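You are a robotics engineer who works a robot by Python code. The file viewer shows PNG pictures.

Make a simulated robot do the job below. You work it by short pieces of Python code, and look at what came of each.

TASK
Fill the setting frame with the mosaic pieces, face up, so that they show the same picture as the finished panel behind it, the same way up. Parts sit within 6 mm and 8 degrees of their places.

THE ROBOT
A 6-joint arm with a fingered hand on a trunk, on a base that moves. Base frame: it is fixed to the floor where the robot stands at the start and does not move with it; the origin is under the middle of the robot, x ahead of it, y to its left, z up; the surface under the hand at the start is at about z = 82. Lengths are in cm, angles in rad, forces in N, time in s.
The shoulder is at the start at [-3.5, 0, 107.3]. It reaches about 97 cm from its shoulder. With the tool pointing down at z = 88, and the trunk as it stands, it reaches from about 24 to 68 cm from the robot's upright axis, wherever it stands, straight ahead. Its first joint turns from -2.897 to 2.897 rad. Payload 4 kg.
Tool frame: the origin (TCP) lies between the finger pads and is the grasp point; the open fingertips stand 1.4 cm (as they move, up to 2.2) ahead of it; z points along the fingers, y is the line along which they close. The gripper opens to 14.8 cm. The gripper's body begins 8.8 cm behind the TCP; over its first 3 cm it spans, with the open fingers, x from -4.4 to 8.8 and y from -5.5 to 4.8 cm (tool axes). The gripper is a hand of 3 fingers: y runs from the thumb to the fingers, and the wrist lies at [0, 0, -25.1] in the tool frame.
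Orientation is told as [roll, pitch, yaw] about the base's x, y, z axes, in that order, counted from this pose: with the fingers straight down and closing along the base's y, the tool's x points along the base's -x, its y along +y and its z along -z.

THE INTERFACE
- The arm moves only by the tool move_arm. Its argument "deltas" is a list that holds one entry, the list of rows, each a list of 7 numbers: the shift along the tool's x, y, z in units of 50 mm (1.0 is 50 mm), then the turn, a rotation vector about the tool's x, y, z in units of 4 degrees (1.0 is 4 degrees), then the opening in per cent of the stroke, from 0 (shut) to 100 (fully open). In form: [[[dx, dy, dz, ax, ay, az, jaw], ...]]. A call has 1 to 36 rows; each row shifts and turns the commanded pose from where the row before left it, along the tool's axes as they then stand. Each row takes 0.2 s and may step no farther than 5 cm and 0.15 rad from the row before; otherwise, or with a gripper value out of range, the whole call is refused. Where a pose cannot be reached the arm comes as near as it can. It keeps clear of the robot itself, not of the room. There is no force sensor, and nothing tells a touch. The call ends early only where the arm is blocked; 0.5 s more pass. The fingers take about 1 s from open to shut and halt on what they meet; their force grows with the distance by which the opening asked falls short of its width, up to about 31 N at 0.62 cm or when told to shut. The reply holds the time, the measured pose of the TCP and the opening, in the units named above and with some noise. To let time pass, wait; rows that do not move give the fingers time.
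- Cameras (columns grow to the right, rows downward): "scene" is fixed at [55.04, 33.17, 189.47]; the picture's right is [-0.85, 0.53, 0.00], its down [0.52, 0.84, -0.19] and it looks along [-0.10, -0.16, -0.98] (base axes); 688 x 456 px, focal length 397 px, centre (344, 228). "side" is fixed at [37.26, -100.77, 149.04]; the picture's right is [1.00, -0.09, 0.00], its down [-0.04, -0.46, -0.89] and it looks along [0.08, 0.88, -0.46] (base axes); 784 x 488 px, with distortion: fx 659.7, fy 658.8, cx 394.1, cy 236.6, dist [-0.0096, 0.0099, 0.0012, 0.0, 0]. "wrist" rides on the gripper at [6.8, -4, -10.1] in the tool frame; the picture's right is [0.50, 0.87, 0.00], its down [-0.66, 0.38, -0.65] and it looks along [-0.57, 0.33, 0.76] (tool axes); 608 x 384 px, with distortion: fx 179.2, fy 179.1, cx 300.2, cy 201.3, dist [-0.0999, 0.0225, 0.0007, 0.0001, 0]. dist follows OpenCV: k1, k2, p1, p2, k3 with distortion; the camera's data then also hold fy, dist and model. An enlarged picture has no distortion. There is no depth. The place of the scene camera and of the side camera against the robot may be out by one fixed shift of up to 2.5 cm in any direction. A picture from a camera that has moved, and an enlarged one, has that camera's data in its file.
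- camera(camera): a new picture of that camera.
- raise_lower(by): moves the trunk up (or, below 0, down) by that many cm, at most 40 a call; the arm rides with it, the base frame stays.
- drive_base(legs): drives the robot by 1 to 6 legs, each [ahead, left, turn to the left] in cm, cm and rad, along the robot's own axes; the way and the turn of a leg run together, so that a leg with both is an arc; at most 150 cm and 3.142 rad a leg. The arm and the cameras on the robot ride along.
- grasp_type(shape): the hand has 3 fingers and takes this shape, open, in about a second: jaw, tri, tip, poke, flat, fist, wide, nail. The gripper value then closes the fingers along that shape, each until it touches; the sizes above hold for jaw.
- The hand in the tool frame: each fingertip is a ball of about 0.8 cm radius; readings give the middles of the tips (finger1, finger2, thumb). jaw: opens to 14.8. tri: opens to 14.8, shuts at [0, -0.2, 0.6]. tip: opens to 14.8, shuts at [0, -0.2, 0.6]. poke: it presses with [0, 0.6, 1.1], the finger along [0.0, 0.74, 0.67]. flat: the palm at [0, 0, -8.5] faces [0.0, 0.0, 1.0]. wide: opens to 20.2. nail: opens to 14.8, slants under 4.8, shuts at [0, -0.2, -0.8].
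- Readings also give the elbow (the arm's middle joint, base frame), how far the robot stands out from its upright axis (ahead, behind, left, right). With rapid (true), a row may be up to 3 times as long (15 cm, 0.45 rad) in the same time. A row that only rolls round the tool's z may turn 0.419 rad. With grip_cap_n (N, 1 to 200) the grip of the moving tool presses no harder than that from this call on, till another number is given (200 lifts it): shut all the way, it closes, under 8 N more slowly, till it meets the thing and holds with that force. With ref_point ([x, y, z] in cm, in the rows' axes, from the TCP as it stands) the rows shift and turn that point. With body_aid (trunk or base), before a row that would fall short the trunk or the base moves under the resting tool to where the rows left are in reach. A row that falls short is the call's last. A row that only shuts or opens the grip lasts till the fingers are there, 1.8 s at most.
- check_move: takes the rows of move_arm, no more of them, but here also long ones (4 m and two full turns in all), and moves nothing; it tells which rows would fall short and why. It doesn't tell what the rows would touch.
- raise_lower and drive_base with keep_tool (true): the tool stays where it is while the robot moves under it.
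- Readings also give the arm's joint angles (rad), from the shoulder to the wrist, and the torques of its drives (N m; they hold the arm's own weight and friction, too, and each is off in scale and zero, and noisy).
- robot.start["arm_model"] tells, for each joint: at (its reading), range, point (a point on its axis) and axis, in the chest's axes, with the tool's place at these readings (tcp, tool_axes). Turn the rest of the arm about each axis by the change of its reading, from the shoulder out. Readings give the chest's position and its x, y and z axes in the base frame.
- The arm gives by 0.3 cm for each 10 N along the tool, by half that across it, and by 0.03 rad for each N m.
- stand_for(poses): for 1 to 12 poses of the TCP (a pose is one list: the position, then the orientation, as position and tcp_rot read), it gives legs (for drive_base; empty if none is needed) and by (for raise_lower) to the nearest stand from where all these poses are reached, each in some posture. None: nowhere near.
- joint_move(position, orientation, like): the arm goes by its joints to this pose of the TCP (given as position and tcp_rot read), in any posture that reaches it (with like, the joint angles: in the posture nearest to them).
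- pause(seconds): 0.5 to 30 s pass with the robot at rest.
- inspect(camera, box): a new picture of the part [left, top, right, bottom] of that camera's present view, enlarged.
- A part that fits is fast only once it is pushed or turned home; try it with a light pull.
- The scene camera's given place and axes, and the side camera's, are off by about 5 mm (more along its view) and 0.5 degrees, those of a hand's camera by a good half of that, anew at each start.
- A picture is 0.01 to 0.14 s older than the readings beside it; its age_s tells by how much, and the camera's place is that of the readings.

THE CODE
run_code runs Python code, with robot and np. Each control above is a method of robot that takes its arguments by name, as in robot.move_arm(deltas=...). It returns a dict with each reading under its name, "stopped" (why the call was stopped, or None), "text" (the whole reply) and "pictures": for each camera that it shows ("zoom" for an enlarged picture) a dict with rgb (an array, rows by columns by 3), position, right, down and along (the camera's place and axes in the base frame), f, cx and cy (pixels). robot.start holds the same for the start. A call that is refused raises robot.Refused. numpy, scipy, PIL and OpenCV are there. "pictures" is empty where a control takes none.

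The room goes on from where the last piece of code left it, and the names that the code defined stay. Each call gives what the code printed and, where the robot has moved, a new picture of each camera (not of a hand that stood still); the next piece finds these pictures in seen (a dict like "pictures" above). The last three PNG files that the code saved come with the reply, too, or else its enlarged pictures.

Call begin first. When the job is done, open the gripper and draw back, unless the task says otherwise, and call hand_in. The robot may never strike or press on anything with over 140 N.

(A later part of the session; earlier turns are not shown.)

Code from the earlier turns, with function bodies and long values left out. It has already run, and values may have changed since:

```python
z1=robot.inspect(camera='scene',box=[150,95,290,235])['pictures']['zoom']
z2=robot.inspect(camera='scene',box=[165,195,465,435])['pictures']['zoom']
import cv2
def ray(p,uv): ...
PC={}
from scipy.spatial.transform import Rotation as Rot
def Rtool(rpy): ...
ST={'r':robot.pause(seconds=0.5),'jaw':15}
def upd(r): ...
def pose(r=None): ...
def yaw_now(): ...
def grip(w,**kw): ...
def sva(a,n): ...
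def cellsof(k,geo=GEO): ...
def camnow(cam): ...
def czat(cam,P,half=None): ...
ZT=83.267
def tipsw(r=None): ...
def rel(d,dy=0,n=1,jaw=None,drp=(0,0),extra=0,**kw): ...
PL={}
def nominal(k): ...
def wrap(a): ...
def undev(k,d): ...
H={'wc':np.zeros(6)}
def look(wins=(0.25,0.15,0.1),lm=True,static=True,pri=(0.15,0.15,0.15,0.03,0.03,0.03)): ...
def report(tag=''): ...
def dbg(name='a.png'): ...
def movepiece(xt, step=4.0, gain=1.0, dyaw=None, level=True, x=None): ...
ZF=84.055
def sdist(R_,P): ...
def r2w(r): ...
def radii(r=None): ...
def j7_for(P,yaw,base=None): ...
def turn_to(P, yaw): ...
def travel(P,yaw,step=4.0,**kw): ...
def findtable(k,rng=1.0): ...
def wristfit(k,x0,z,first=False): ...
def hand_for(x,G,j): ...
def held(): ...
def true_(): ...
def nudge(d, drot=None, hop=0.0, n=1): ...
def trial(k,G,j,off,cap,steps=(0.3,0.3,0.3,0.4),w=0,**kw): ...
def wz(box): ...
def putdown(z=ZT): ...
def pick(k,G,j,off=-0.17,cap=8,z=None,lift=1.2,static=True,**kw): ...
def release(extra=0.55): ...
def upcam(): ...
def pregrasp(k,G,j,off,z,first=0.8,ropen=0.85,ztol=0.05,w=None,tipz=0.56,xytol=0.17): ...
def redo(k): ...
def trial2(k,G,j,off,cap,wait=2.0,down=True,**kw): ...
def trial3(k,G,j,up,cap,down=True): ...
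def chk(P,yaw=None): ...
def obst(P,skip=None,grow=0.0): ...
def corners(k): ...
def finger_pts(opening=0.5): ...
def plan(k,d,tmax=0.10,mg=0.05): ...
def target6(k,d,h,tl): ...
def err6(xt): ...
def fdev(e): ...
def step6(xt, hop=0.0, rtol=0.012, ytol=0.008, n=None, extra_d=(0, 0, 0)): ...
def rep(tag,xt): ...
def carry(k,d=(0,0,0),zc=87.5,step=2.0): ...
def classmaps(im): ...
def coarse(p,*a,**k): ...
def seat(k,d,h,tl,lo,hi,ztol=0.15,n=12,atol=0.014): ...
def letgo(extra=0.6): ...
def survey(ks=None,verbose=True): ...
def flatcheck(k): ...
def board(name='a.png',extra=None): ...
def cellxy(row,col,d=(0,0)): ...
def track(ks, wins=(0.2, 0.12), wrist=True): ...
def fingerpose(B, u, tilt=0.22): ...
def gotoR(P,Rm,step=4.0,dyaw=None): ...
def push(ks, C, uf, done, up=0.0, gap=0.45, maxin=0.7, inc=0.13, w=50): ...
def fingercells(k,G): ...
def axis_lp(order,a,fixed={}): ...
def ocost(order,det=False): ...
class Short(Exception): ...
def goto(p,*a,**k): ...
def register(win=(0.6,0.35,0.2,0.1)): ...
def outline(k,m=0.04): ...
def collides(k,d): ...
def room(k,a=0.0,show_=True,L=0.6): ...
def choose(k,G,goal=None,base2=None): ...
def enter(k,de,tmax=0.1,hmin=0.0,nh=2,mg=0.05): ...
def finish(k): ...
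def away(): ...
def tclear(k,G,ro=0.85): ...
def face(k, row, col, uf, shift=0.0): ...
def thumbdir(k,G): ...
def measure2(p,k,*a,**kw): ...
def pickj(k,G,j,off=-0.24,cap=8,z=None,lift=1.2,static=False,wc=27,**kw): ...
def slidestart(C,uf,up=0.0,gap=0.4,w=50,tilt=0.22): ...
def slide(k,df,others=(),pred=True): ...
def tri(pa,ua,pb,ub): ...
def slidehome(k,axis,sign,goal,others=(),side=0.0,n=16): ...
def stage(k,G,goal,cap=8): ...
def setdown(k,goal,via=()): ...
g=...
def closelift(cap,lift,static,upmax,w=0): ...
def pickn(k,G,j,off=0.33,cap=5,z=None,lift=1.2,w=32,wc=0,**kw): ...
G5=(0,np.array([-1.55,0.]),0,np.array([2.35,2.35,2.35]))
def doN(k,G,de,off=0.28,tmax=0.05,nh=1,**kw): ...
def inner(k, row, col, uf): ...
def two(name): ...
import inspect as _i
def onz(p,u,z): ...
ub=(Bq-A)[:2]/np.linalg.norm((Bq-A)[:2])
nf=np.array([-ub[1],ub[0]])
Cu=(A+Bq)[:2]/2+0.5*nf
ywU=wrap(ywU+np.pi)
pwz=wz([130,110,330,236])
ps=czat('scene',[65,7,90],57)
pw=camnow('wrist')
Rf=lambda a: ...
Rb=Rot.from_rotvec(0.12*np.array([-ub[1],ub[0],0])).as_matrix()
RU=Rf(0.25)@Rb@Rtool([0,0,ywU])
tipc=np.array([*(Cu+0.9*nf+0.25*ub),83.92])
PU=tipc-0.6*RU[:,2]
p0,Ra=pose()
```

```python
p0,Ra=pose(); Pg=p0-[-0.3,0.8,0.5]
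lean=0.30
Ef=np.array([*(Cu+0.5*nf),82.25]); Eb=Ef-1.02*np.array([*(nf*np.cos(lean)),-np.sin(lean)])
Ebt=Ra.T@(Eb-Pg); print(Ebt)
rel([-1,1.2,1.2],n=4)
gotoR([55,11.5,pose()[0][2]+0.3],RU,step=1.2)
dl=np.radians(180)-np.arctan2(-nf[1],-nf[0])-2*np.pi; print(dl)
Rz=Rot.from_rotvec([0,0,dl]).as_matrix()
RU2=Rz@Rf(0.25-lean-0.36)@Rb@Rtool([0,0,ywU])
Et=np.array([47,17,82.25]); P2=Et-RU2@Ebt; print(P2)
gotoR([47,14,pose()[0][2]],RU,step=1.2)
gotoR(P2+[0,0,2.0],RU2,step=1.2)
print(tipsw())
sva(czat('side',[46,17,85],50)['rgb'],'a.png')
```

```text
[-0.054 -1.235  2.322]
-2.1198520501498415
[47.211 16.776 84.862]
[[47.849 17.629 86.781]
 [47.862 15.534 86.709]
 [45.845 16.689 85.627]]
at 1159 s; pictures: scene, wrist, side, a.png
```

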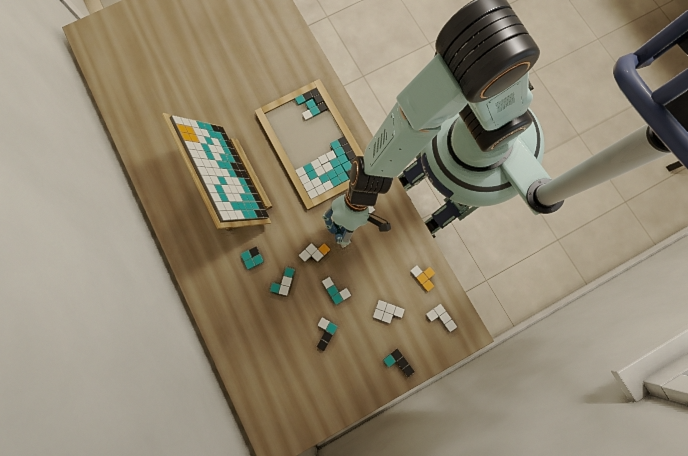

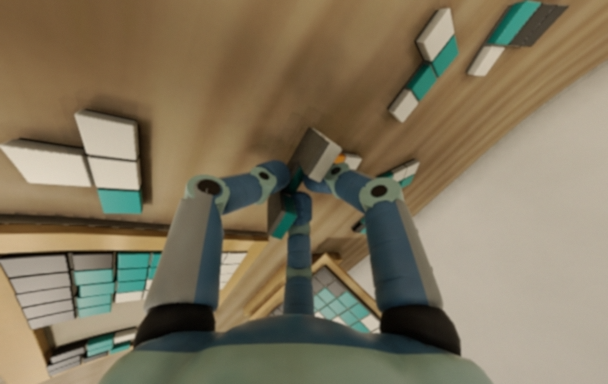

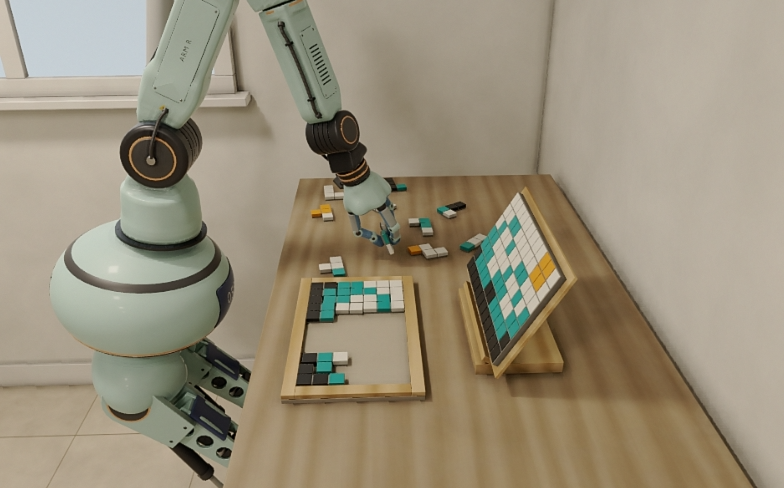

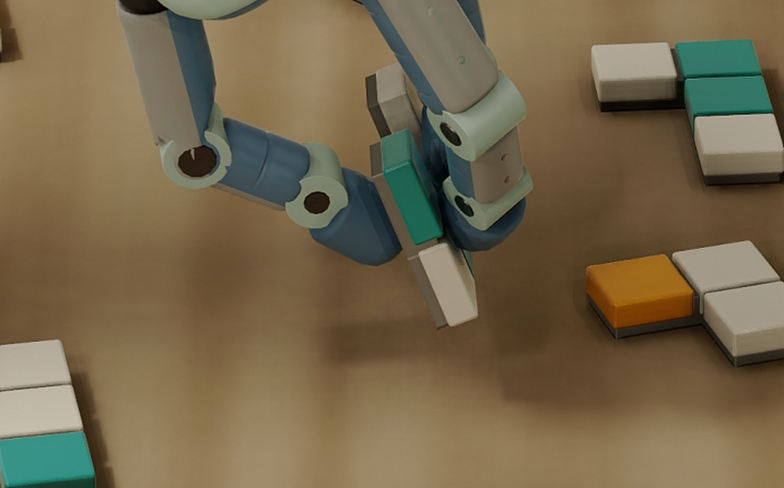

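```python
gotoR(P2+[0,0,0.05],RU2,step=0.5); print(tipsw())
grip(20); robot.pause(seconds=0.8)
rel([-0.5,0,0.0],n=2)
sva(czat('side',[46,17,84],50)['rgb'],'a.png')
rel([-0.3,0,1.5],n=5); robot.pause(seconds=0.8)
sva(czat('side',[46,17,84],50)['rgb'],'b.png')
```

```text
[[48.002 18.097 84.939]
 [48.055 15.799 84.705]
 [46.056 17.05  83.776]]
at 1165 s; pictures: scene, wrist, side, a.png, b.png
```

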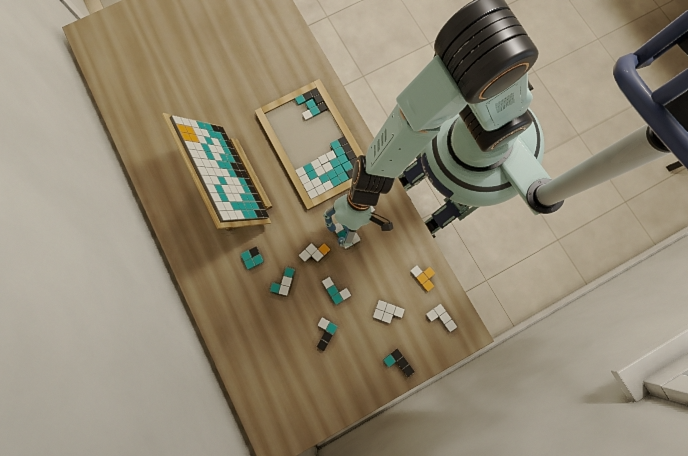

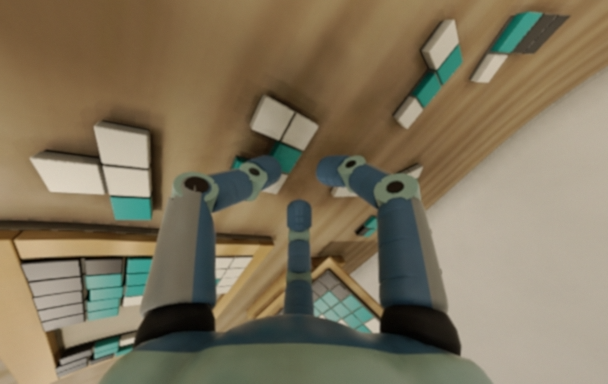

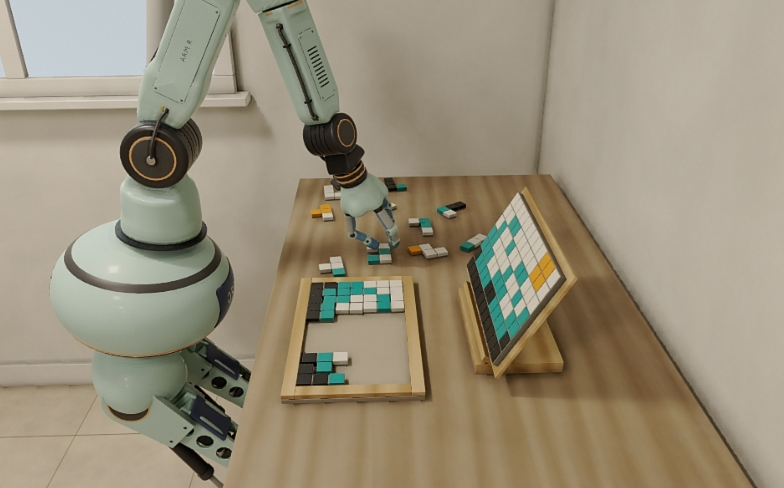

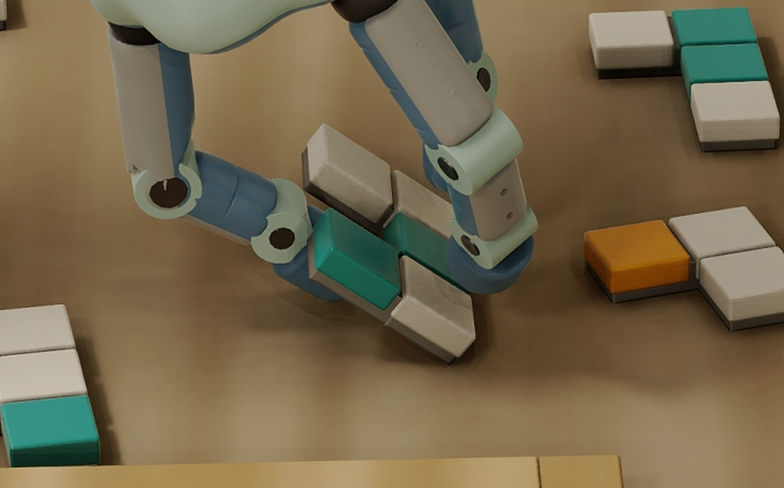

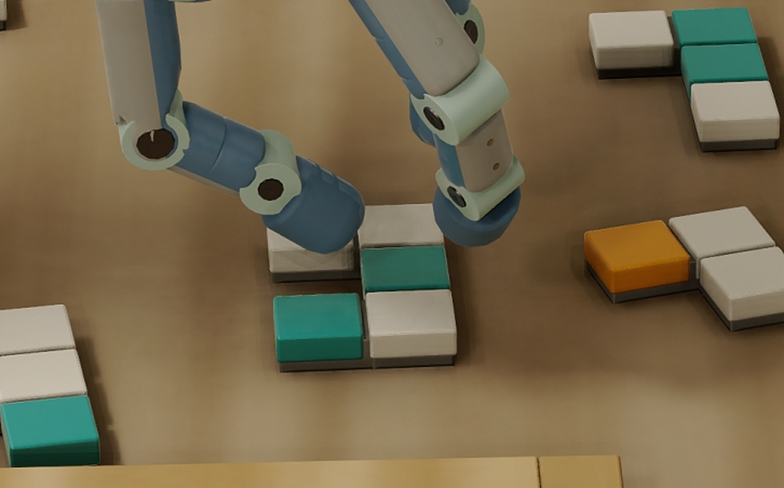

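```python
rel([0,0,4],n=2); goto([44,22,91],yaw_now()); away()
p=czat('scene',[44.6,17,ZT]); s_,c,a=coarse(p,5,np.array([44.8,17.0]),nominal(5)[2],ZT,1.5,0.3); print(s_,c,a,nominal(5))
PC[5]['c']=np.array(c); PC[5]['a']=a
for k in (5,7,13,8,17,2): print(k,findtable(k),PC[k]['c'],PC[k]['a'])
z2=robot.inspect(camera='scene',box=[150,95,290,235])['pictures']['zoom']
g=lambda z:cv2.cvtColor(np.asarray(z['rgb'] if isinstance(z,dict) else z),cv2.COLOR_RGB2GRAY).astype('float32')
print(g(z1).shape,g(z2).shape,cv2.phaseCorrelate(g(z1)[60:400,100:420],g(z2)[60:400,100:420]))
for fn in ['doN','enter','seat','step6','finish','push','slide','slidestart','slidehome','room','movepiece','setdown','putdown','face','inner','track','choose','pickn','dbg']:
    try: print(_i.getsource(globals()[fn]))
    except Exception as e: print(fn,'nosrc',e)
print(G5)
```

```text
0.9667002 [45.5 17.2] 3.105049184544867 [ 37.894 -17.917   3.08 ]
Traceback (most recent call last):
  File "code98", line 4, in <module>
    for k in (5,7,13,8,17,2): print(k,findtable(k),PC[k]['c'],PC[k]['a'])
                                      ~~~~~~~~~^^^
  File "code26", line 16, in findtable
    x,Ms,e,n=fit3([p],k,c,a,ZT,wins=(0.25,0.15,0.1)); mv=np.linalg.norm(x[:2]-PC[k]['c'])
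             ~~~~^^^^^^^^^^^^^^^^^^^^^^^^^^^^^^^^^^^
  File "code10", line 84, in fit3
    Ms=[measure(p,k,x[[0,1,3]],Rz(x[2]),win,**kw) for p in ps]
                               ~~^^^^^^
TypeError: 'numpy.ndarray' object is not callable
at 1169 s; pictures: scene, wrist, side, 2714_zoom.png, 2715_zoom.png
```

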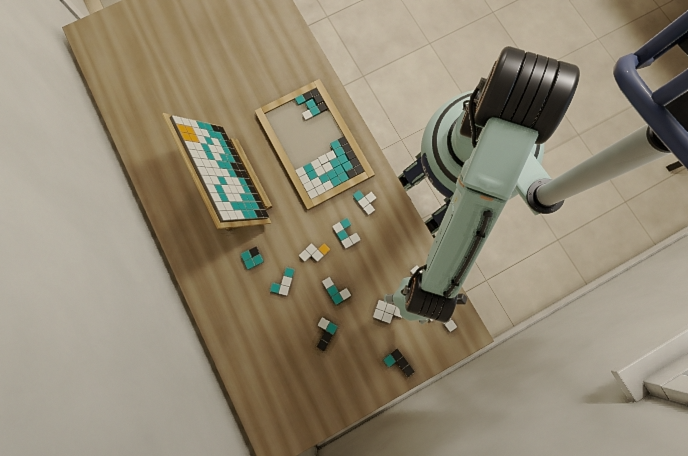

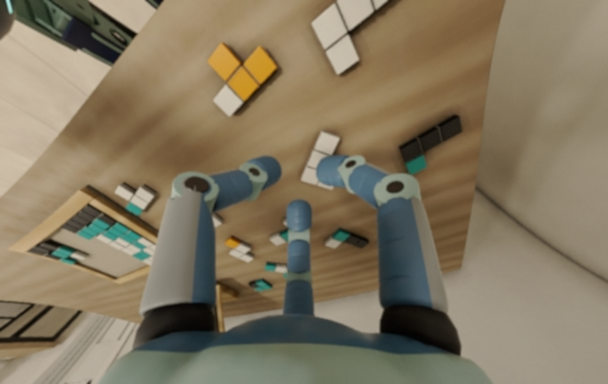

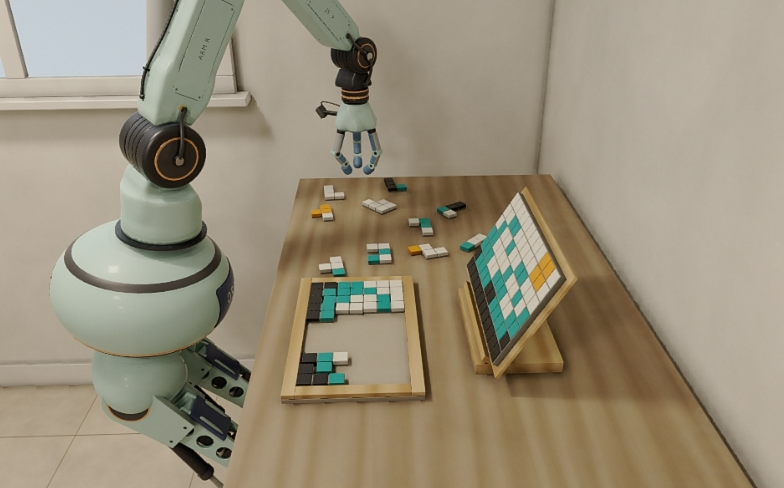

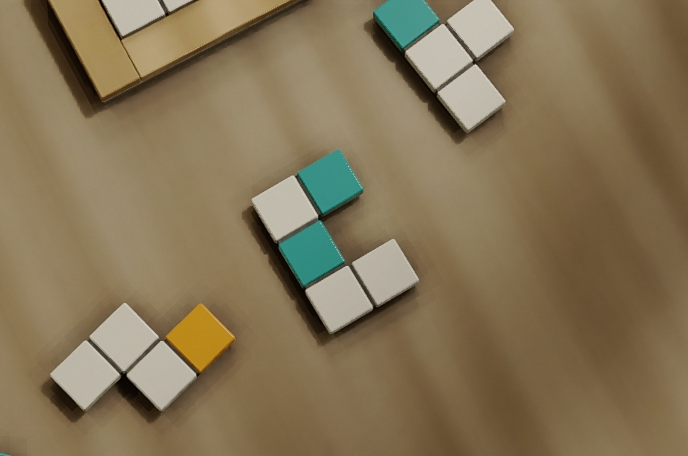

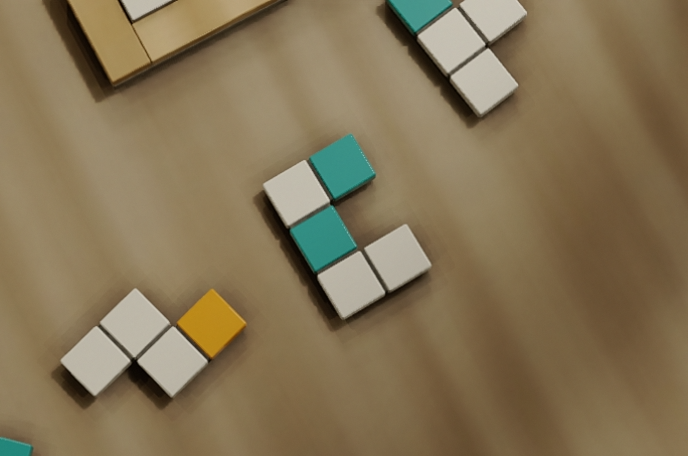

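```python
import dis,types
def Rz(a): return np.array([[np.cos(a),-np.sin(a),0],[np.sin(a),np.cos(a),0],[0,0,1.0]])
mine=set('A B B2 Bq Rb Rf Ra Eb Ef Et Ebt P2 PU Cu ub nf u d o t Tt Pg lean dl g n X a c p q pa pb ps pw pwz RU RU2 tipc ywU uv fn p0 onz s_ k'.split())
def gl(co):
    s={i.argval for i in dis.get_instructions(co) if i.opname=='LOAD_GLOBAL'}
    for cc in co.co_consts:
        if isinstance(cc,types.CodeType): s|=gl(cc)
    return s
for nm,f_ in list(globals().items()):
    if isinstance(f_,types.FunctionType) and f_.__code__.co_filename.startswith('code'):
        bad=gl(f_.__code__)&mine
        if bad: print(nm,f_.__code__.co_filename,bad)
```

```text
Rf code94 {'nf'}
at 1169 s; pictures: none, as the robot has not moved
```

```python
for k in (5,7,13,8,17,2): print(k,findtable(k),PC[k]['c'],PC[k]['a'])
z2=robot.inspect(camera='scene',box=[150,95,290,235])['pictures']['zoom']
g_=lambda z:cv2.cvtColor(np.asarray(z['rgb'] if isinstance(z,dict) else z),cv2.COLOR_RGB2GRAY).astype('float32')
print(g_(z1).shape,g_(z2).shape)
for sl_ in [np.s_[60:200,100:260],np.s_[260:400,200:380]]: print(cv2.phaseCorrelate(g_(z1)[sl_].copy(),g_(z2)[sl_].copy()))
sva(z2['rgb'],'a.png')
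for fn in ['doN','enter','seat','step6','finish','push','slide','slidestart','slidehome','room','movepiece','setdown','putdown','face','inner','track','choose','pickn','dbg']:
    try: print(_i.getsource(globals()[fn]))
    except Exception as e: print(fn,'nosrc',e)
print(G5)
```

```text
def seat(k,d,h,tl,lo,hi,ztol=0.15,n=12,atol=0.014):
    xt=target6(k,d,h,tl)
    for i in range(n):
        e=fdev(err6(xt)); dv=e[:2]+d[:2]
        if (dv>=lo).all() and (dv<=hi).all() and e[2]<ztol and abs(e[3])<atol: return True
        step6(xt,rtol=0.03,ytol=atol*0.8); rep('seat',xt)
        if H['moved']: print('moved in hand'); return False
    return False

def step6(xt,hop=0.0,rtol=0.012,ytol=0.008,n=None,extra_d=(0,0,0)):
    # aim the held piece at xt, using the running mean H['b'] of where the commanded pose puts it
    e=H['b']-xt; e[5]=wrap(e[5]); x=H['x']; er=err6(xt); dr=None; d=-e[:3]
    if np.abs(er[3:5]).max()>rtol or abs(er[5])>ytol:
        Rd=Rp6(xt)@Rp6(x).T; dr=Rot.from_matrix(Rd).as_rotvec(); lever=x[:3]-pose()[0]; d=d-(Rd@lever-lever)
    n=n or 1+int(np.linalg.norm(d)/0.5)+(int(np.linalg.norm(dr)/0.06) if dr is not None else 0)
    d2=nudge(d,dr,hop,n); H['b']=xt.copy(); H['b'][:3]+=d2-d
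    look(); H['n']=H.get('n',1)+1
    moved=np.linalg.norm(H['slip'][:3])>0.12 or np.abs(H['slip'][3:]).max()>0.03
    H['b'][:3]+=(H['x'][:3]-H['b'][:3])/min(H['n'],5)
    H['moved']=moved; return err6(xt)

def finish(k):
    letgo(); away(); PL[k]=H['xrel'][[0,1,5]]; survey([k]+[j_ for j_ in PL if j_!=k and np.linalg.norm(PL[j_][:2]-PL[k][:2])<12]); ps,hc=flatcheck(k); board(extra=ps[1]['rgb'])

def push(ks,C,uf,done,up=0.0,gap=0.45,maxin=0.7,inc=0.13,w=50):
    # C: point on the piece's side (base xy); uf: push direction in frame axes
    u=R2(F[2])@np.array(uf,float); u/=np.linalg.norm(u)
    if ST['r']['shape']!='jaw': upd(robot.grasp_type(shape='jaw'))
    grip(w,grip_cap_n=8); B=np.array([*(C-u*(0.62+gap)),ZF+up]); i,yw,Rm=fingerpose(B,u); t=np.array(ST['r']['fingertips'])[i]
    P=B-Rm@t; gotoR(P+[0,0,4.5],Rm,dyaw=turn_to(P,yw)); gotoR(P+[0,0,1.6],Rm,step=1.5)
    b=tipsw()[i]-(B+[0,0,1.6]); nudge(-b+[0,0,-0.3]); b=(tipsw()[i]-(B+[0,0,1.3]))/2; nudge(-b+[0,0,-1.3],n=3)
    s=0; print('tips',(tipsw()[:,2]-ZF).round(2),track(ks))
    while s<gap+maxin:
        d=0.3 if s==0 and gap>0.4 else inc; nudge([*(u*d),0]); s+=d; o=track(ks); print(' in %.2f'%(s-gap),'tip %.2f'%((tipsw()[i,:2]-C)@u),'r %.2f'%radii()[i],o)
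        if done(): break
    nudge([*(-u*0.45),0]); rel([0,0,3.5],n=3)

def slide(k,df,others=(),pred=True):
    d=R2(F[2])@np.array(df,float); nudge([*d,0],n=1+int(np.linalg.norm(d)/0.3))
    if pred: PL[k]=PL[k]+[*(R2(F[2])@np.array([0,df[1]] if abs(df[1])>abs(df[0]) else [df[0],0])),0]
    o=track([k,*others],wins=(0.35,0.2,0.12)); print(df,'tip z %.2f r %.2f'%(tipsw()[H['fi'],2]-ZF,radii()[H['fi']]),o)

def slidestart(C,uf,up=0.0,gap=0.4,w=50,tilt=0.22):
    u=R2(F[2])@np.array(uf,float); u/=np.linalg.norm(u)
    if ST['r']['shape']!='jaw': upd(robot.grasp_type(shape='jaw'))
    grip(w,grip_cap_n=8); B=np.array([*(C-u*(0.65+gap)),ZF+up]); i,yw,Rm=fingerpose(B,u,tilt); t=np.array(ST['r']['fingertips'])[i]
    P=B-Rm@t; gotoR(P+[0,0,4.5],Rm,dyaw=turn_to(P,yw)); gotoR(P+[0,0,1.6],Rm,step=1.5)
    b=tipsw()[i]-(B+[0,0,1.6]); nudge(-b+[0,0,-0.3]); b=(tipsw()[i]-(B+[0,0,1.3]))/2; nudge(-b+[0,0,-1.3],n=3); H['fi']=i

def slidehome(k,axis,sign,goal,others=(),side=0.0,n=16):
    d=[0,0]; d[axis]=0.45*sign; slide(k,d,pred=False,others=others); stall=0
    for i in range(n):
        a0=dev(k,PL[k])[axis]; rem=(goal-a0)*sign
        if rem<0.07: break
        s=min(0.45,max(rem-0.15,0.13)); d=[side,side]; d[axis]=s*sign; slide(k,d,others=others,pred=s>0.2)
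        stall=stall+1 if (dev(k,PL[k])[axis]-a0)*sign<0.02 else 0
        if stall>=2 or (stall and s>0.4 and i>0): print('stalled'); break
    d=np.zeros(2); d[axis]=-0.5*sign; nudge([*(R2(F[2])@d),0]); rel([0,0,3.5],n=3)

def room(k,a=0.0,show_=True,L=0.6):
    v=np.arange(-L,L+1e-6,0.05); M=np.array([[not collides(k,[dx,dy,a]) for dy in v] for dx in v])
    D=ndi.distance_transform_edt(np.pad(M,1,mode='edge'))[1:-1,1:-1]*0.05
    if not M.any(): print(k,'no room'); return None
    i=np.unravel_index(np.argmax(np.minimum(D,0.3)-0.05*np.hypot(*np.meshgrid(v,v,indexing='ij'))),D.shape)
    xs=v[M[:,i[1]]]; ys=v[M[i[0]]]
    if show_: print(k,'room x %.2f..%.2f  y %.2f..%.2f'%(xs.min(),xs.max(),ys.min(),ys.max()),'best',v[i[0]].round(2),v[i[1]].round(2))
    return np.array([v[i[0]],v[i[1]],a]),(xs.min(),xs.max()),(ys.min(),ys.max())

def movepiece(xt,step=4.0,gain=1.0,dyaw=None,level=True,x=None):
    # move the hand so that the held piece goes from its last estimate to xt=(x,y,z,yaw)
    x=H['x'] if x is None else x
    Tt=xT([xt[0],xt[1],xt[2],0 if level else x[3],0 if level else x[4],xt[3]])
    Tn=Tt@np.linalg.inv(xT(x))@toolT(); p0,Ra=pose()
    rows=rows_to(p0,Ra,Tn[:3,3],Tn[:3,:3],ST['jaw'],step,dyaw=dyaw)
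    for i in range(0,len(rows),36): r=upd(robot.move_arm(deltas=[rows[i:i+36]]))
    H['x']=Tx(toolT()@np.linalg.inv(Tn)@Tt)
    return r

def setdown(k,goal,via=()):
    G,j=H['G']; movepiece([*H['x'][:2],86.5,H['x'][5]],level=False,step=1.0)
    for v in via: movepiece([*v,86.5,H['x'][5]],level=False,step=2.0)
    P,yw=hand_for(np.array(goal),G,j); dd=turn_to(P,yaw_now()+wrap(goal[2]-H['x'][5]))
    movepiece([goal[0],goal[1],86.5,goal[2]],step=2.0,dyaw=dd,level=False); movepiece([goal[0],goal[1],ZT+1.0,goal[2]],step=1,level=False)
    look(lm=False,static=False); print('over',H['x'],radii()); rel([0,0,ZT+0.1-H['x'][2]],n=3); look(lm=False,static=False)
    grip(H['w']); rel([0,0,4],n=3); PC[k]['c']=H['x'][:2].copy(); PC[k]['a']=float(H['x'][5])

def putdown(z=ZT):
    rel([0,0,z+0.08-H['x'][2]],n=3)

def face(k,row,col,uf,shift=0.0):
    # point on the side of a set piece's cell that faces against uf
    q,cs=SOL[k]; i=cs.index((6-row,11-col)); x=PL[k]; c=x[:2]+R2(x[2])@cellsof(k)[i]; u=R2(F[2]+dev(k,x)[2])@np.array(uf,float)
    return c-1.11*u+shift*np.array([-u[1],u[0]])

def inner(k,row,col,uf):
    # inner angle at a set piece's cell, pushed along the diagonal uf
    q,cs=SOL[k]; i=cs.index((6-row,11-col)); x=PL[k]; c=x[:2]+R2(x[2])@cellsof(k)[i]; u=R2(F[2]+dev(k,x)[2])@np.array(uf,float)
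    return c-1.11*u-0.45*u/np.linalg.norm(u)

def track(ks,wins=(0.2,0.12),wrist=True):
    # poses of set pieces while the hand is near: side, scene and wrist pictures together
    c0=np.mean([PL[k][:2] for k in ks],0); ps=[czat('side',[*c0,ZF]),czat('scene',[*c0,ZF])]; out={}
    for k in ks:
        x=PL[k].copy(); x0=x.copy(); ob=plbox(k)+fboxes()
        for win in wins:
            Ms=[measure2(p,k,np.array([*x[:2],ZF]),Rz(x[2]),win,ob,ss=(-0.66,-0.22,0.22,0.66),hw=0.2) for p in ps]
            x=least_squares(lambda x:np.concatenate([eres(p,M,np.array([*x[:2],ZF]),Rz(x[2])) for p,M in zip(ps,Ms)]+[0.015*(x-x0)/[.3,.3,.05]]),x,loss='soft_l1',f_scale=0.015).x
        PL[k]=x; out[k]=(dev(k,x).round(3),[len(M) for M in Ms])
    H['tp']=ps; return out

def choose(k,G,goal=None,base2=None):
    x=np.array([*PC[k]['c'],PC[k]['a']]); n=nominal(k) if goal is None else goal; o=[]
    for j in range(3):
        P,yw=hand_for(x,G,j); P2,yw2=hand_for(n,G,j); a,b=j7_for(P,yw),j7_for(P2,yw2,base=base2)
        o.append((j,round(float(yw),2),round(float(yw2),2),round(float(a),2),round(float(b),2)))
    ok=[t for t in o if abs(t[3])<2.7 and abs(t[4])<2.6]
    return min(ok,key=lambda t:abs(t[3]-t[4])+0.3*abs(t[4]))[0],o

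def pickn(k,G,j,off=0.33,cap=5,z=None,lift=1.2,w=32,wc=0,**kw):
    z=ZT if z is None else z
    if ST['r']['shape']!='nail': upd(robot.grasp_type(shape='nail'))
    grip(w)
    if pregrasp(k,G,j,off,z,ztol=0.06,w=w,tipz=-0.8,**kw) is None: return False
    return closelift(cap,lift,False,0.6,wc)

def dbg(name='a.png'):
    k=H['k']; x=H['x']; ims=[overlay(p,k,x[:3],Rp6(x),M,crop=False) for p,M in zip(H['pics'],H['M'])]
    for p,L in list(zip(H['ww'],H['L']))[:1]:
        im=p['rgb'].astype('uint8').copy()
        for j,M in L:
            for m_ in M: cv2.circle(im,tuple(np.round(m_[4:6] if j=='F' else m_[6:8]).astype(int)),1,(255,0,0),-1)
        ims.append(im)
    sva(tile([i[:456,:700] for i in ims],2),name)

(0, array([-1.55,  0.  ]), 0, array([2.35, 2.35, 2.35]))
at 1169 s; pictures: a.png
```

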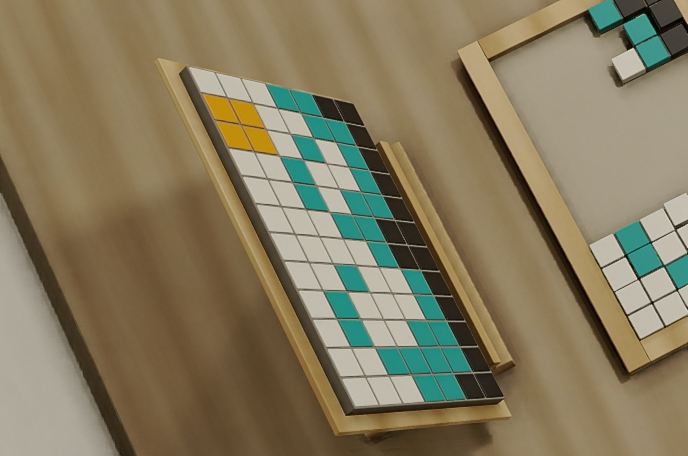

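```python
for k in (5,7,13,8,17,2): print(k,PC[k]['c'],PC[k]['a'])
for sl_ in [np.s_[60:200,100:260],np.s_[260:400,200:380]]: print(cv2.phaseCorrelate(g_(z1)[sl_].copy(),g_(z2)[sl_].copy()))
print(cellsof(5)); print(choose(5,G5))
```

```text
5 [45.468 17.163] 3.120567052734782
7 [70.084  9.623] -0.0874589310094851
13 [55.242 17.092] 0.22209948408650734
8 [66.252 19.789] 0.7639500692166853
17 [36.134 12.408] 0.10096066017927964
2 [55.841 28.912] 1.557973632477954
((-0.1643108904774806, -0.21405788305534657), 1.0034834702809652)
((0.011573370998746668, -0.27219593926010077), 0.6147379588933639)
[[ 1.44  2.4 ]
 [-0.96  2.4 ]
 [-0.96  0.  ]
 [-0.96 -2.4 ]
 [ 1.44 -2.4 ]]
(0, [(0, -1.59, -1.63, 0.1, -0.7), (1, 0.5, 0.46, -2.0, -2.79), (2, 2.6, 2.56, 2.19, 1.4)])
at 1169 s; pictures: none, as the robot has not moved
```

```python
class Lost(Exception): pass
def heldok(r0):
    look(wins=(0.3,0.2,0.12),lm=False,static=False,pri=(0.2,0.2,0.1,0.03,0.03,0.05))
    print('  at',H['x'].round(2),'up',upcam().round(2),'r',radii().round(2),H['q'])
    if H['q'][0][0]<8 or np.abs(radii()-r0).max()>0.35 or np.abs(H['x'][3:5]).max()>0.14: raise Lost()
def carry(k,d=(0,0,0),zc=86.4,step=1.6):
    xt=undev(k,d); G,j=H['G']; P,yw=hand_for(xt,G,j); r0=radii()
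    movepiece([*H['x'][:2],zc,H['x'][5]],level=False,step=0.8)
    if H['x'][0]>54 and H['x'][1]<17: movepiece([H['x'][0]-3,17,zc,H['x'][5]],level=False,step=step)
    W=[44,14] if H['x'][0]>44 or H['x'][1]>20 else [H['x'][0],H['x'][1]-1]
    dd=turn_to(P,yaw_now()+wrap(xt[2]-H['x'][5]))
    if H['x'][0]>54: movepiece([50,max(H['x'][1],17)*0.5+8,zc,H['x'][5]],level=False,step=step)
    movepiece([*W,zc,xt[2]],step=step,dyaw=dd,level=False); heldok(r0)
    movepiece([xt[0],xt[1],zc,xt[2]],step=step,level=False)
    if abs(zc-ZF-2.0)>0.5: movepiece([xt[0],xt[1],ZF+2.0,xt[2]],step=1.0,level=False)
    look(wins=(0.4,0.3,0.2,0.12)); look(); H['b']=H['x'].copy(); H['n']=1; report('over'); print(' up',upcam(),'joints',ST['r']['joint angles'])
    if H['q'][0][0]<8: raise Lost()
print(tclear(5,G5))
ok=pickj(5,G5,0,off=-0.26,ropen=0.9,wc=18); print(ok)
sva(H['pics'][0]['rgb'],'a.png'); sva(czat('side',H['x'][:3],35)['rgb'],'b.png')
```

```text
(1.88, 13)
pre 5 [45.519 17.206  3.12  83.286] err [-0.012 -0.063  0.005] radii [3.421 3.348 3.38 ]
held [45.415 17.122 84.4    0.011 -0.042  3.123] up [-0.215 -0.313 -0.203] r [1.856 1.784 2.38 ] slip [-0.007  0.001 -0.024  0.01  -0.021  0.   ] [(45, 0.01)]
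True
at 1179 s; pictures: scene, wrist, side, a.png, b.png
```

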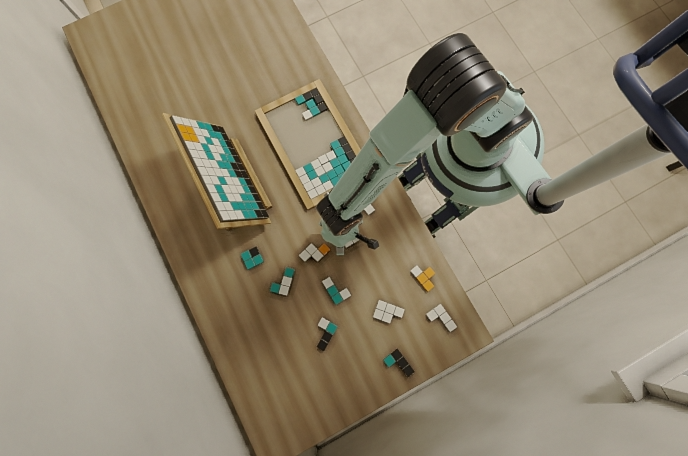

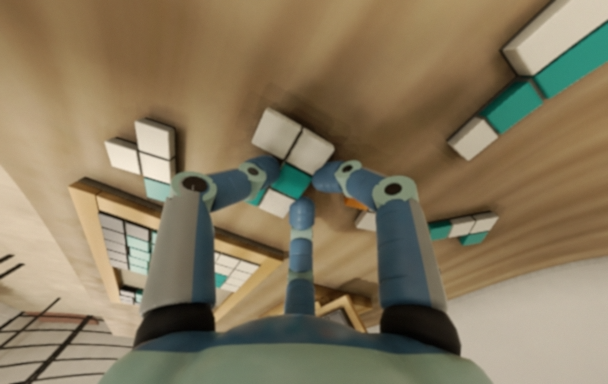

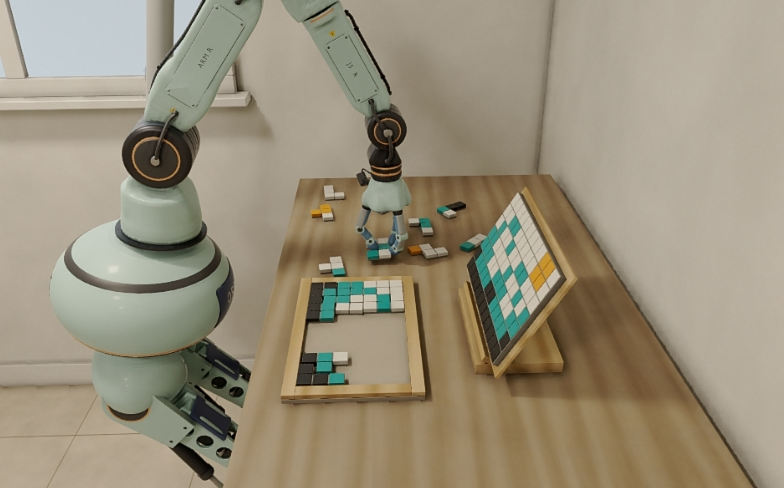

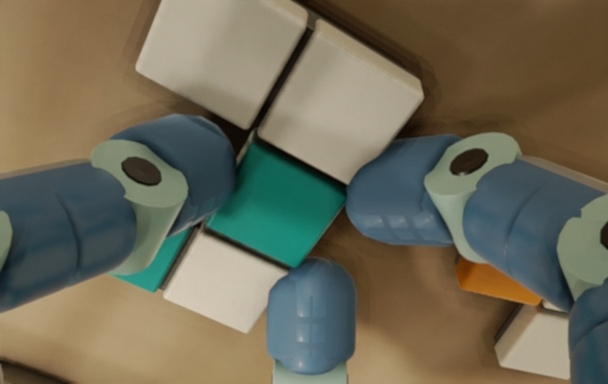

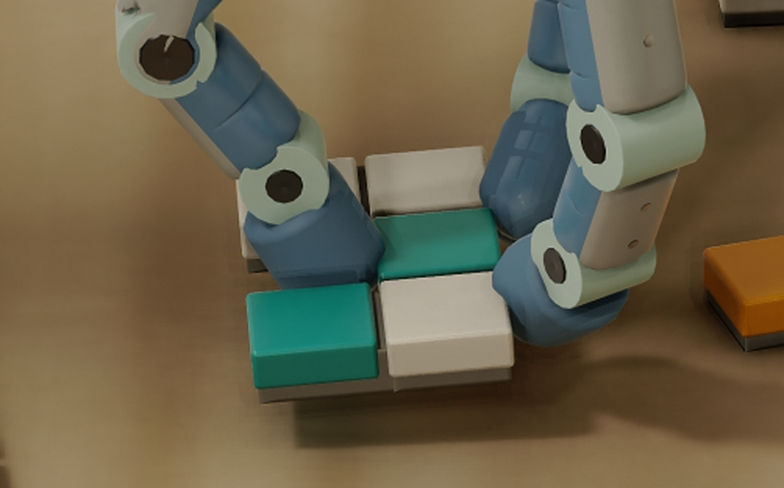

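```python
r0=radii(); upd(robot.pause(seconds=4)); heldok(r0); print(H['slip'])
if abs(H['slip'][4])<0.015:
    de=[3.1,0.335,-0.005]; carry(5,de,zc=86.1); dbg()
```

```text
at [45.39 17.12 84.36  0.01 -0.06  3.12] up [-0.22 -0.33 -0.2 ] r [1.86 1.78 2.38] [(45, 0.011)]
[-0.021 -0.003 -0.029 -0.005 -0.014 -0.001]
  at [43.99 14.08 85.85 -0.01 -0.07  3.08] up [-0.21 -0.35 -0.17] r [1.86 1.78 2.38] [(45, 0.011)]
over dev [ 3.012  0.615 -0.008] h 2.00 (1.90..2.08) tilt [ 0.008 -0.055] slip [-0. -0. -0.] c [-0.    0.12  0.08] [(45, 0.013), (36, 0.009), (30, 0.022), (20, 0.026), (21, 0.024)]
 up [-0.234 -0.286 -0.148] joints [0.775, 0.487, 0.0, 1.85, 0.194, 0.689, -0.838]
at 1190 s; pictures: scene, wrist, side, a.png
```

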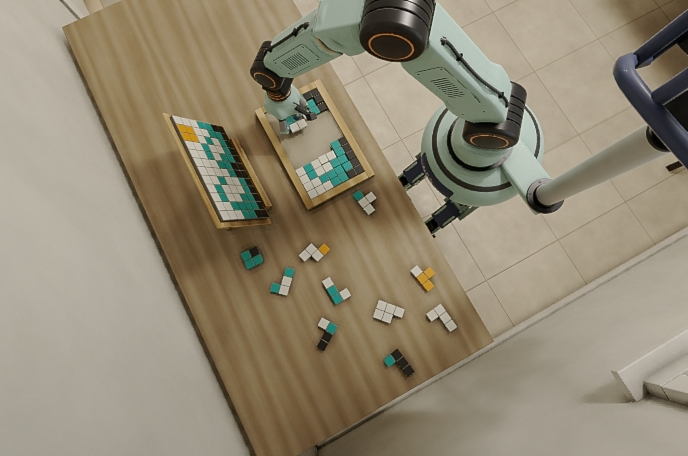

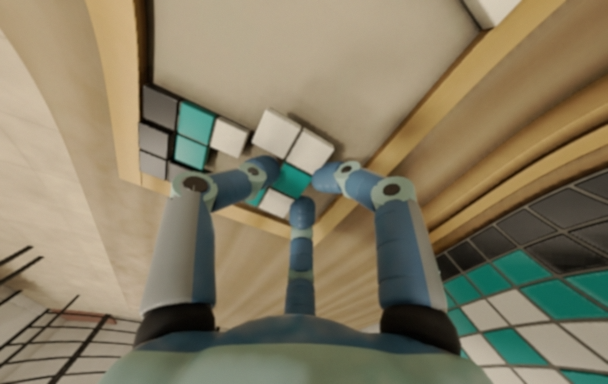

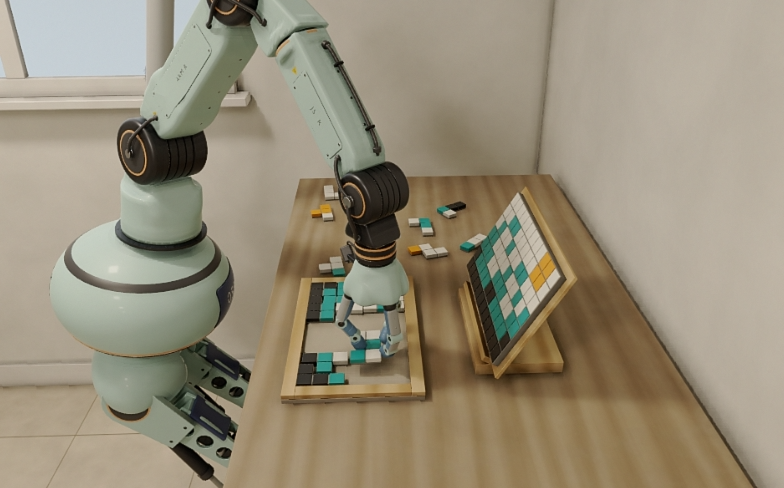

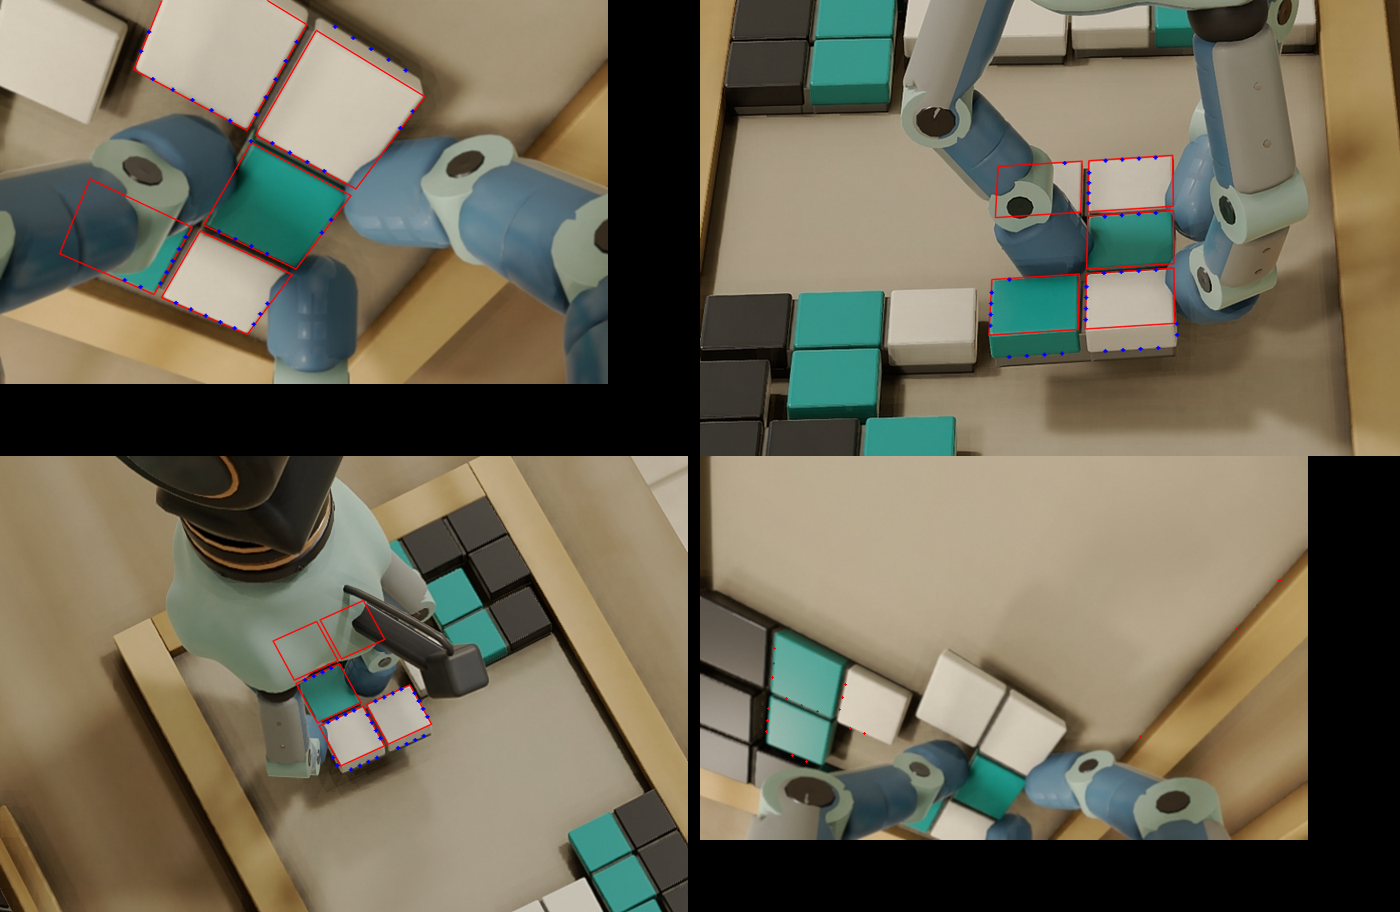

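```python
de=np.array([3.15,0.335,-0.005])
h,tl=enter(5,de,tmax=0.03,nh=1); print(h,tl)
ok=seat(5,de,h,tl,lo=np.array([2.95,0.28]),hi=np.array([3.4,0.39]),atol=0.01); print(ok,upcam()); dbg()
```

```text
plan h 0.09 slope [ 0.013 -0.001] corners 0.06..0.12
hover err [ 0.024 -0.082  0.095 -0.007] tilt [-0.007  0.001] slip [-0.01  0.01  0.01 -0.   -0.   -0.  ] r [1.72 1.78 2.38] [(47, 0.011), (39, 0.012), (28, 0.022), (19, 0.015), (22, 0.008)]
hover err [-0.04   0.08   0.088 -0.005] tilt [-0.01  -0.002] slip [-0.    0.01  0.02 -0.    0.    0.  ] r [1.72 1.78 2.38] [(47, 0.01), (37, 0.006), (26, 0.016), (19, 0.012), (19, 0.015)]
down err [-0.064 -0.001 -0.062 -0.006] tilt [0.003 0.006] slip [ 0.01 -0.01  0.01  0.01  0.01 -0.  ] r [1.72 1.78 2.38] [(44, 0.007), (35, 0.009), (27, 0.009), (9, 0.016), (21, 0.014)]
0.09367560244470782 [-0.001 -0.013]
True [-0.257 -0.29  -0.187]
at 1193 s; pictures: scene, wrist, side, a.png
```

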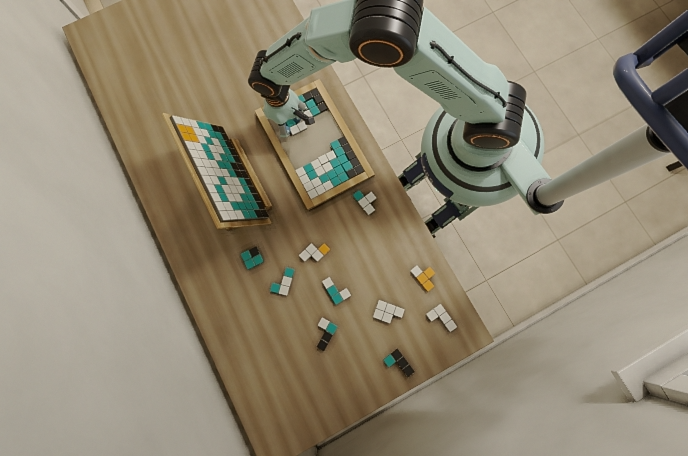

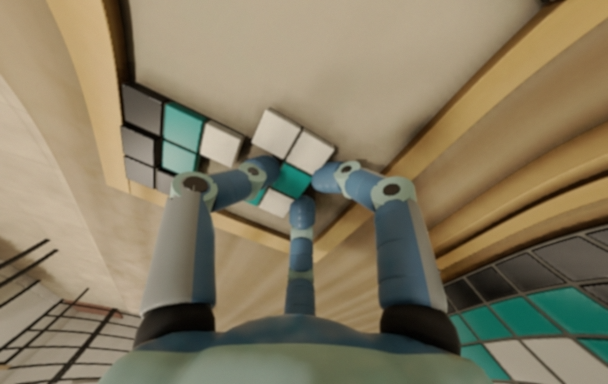

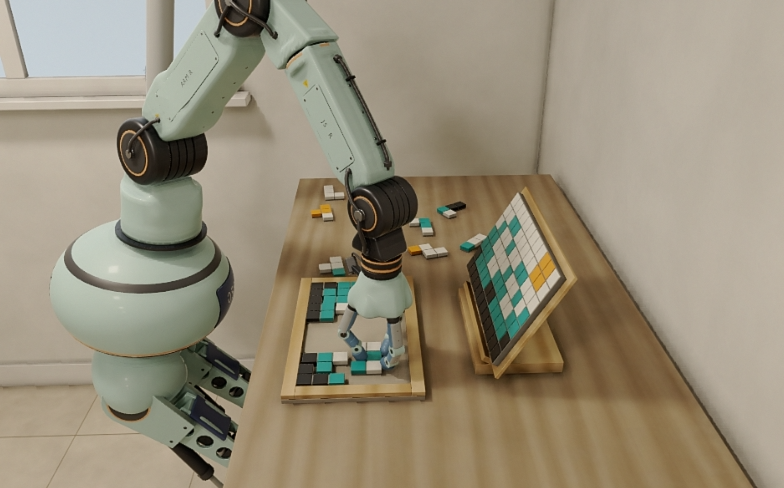

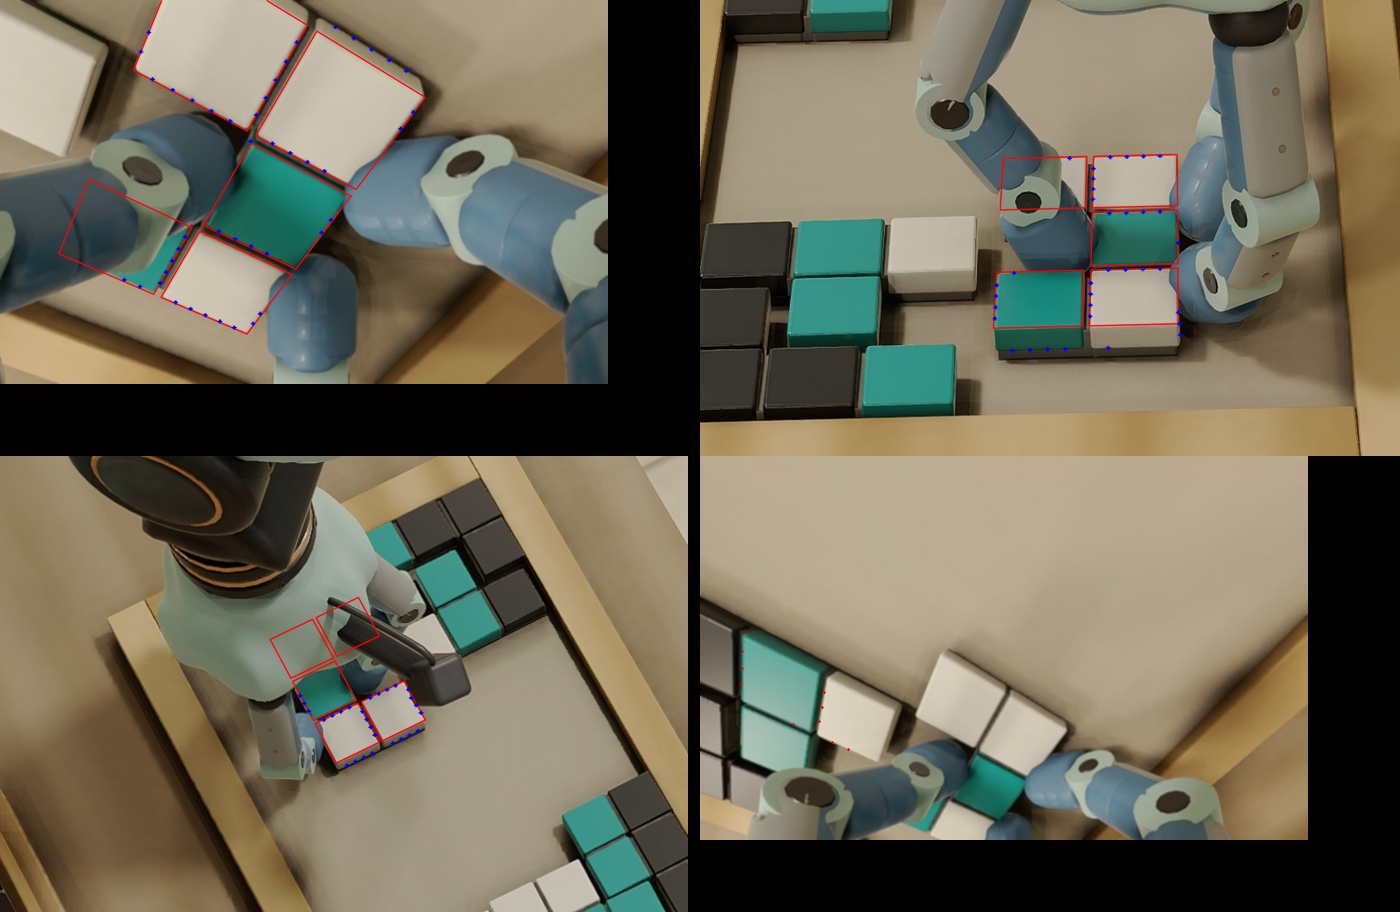

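```python
H['xrel']=H['x'].copy(); grip(r2w(2.85)); upd(robot.pause(seconds=0.5)); rel([0,0,3.0],n=4); away()
PL[5]=H['xrel'][[0,1,5]]; survey([5,9,16]); ps,hc=flatcheck(5); board(extra=ps[1]['rgb'])
```

```text
5 dev [ 3.009  0.278 -0.018] moved 0.09 52 0.012
9 dev [ 0.248  0.358 -0.009] moved 0.00 38 0.021
16 dev [-0.136 -0.032  0.003] moved 0.00 28 0.008
5 flat? corners 0.00..0.03 [64, 57] [ 3.015  0.292 -0.017]
at 1200 s; pictures: scene, wrist, side, a.png
```

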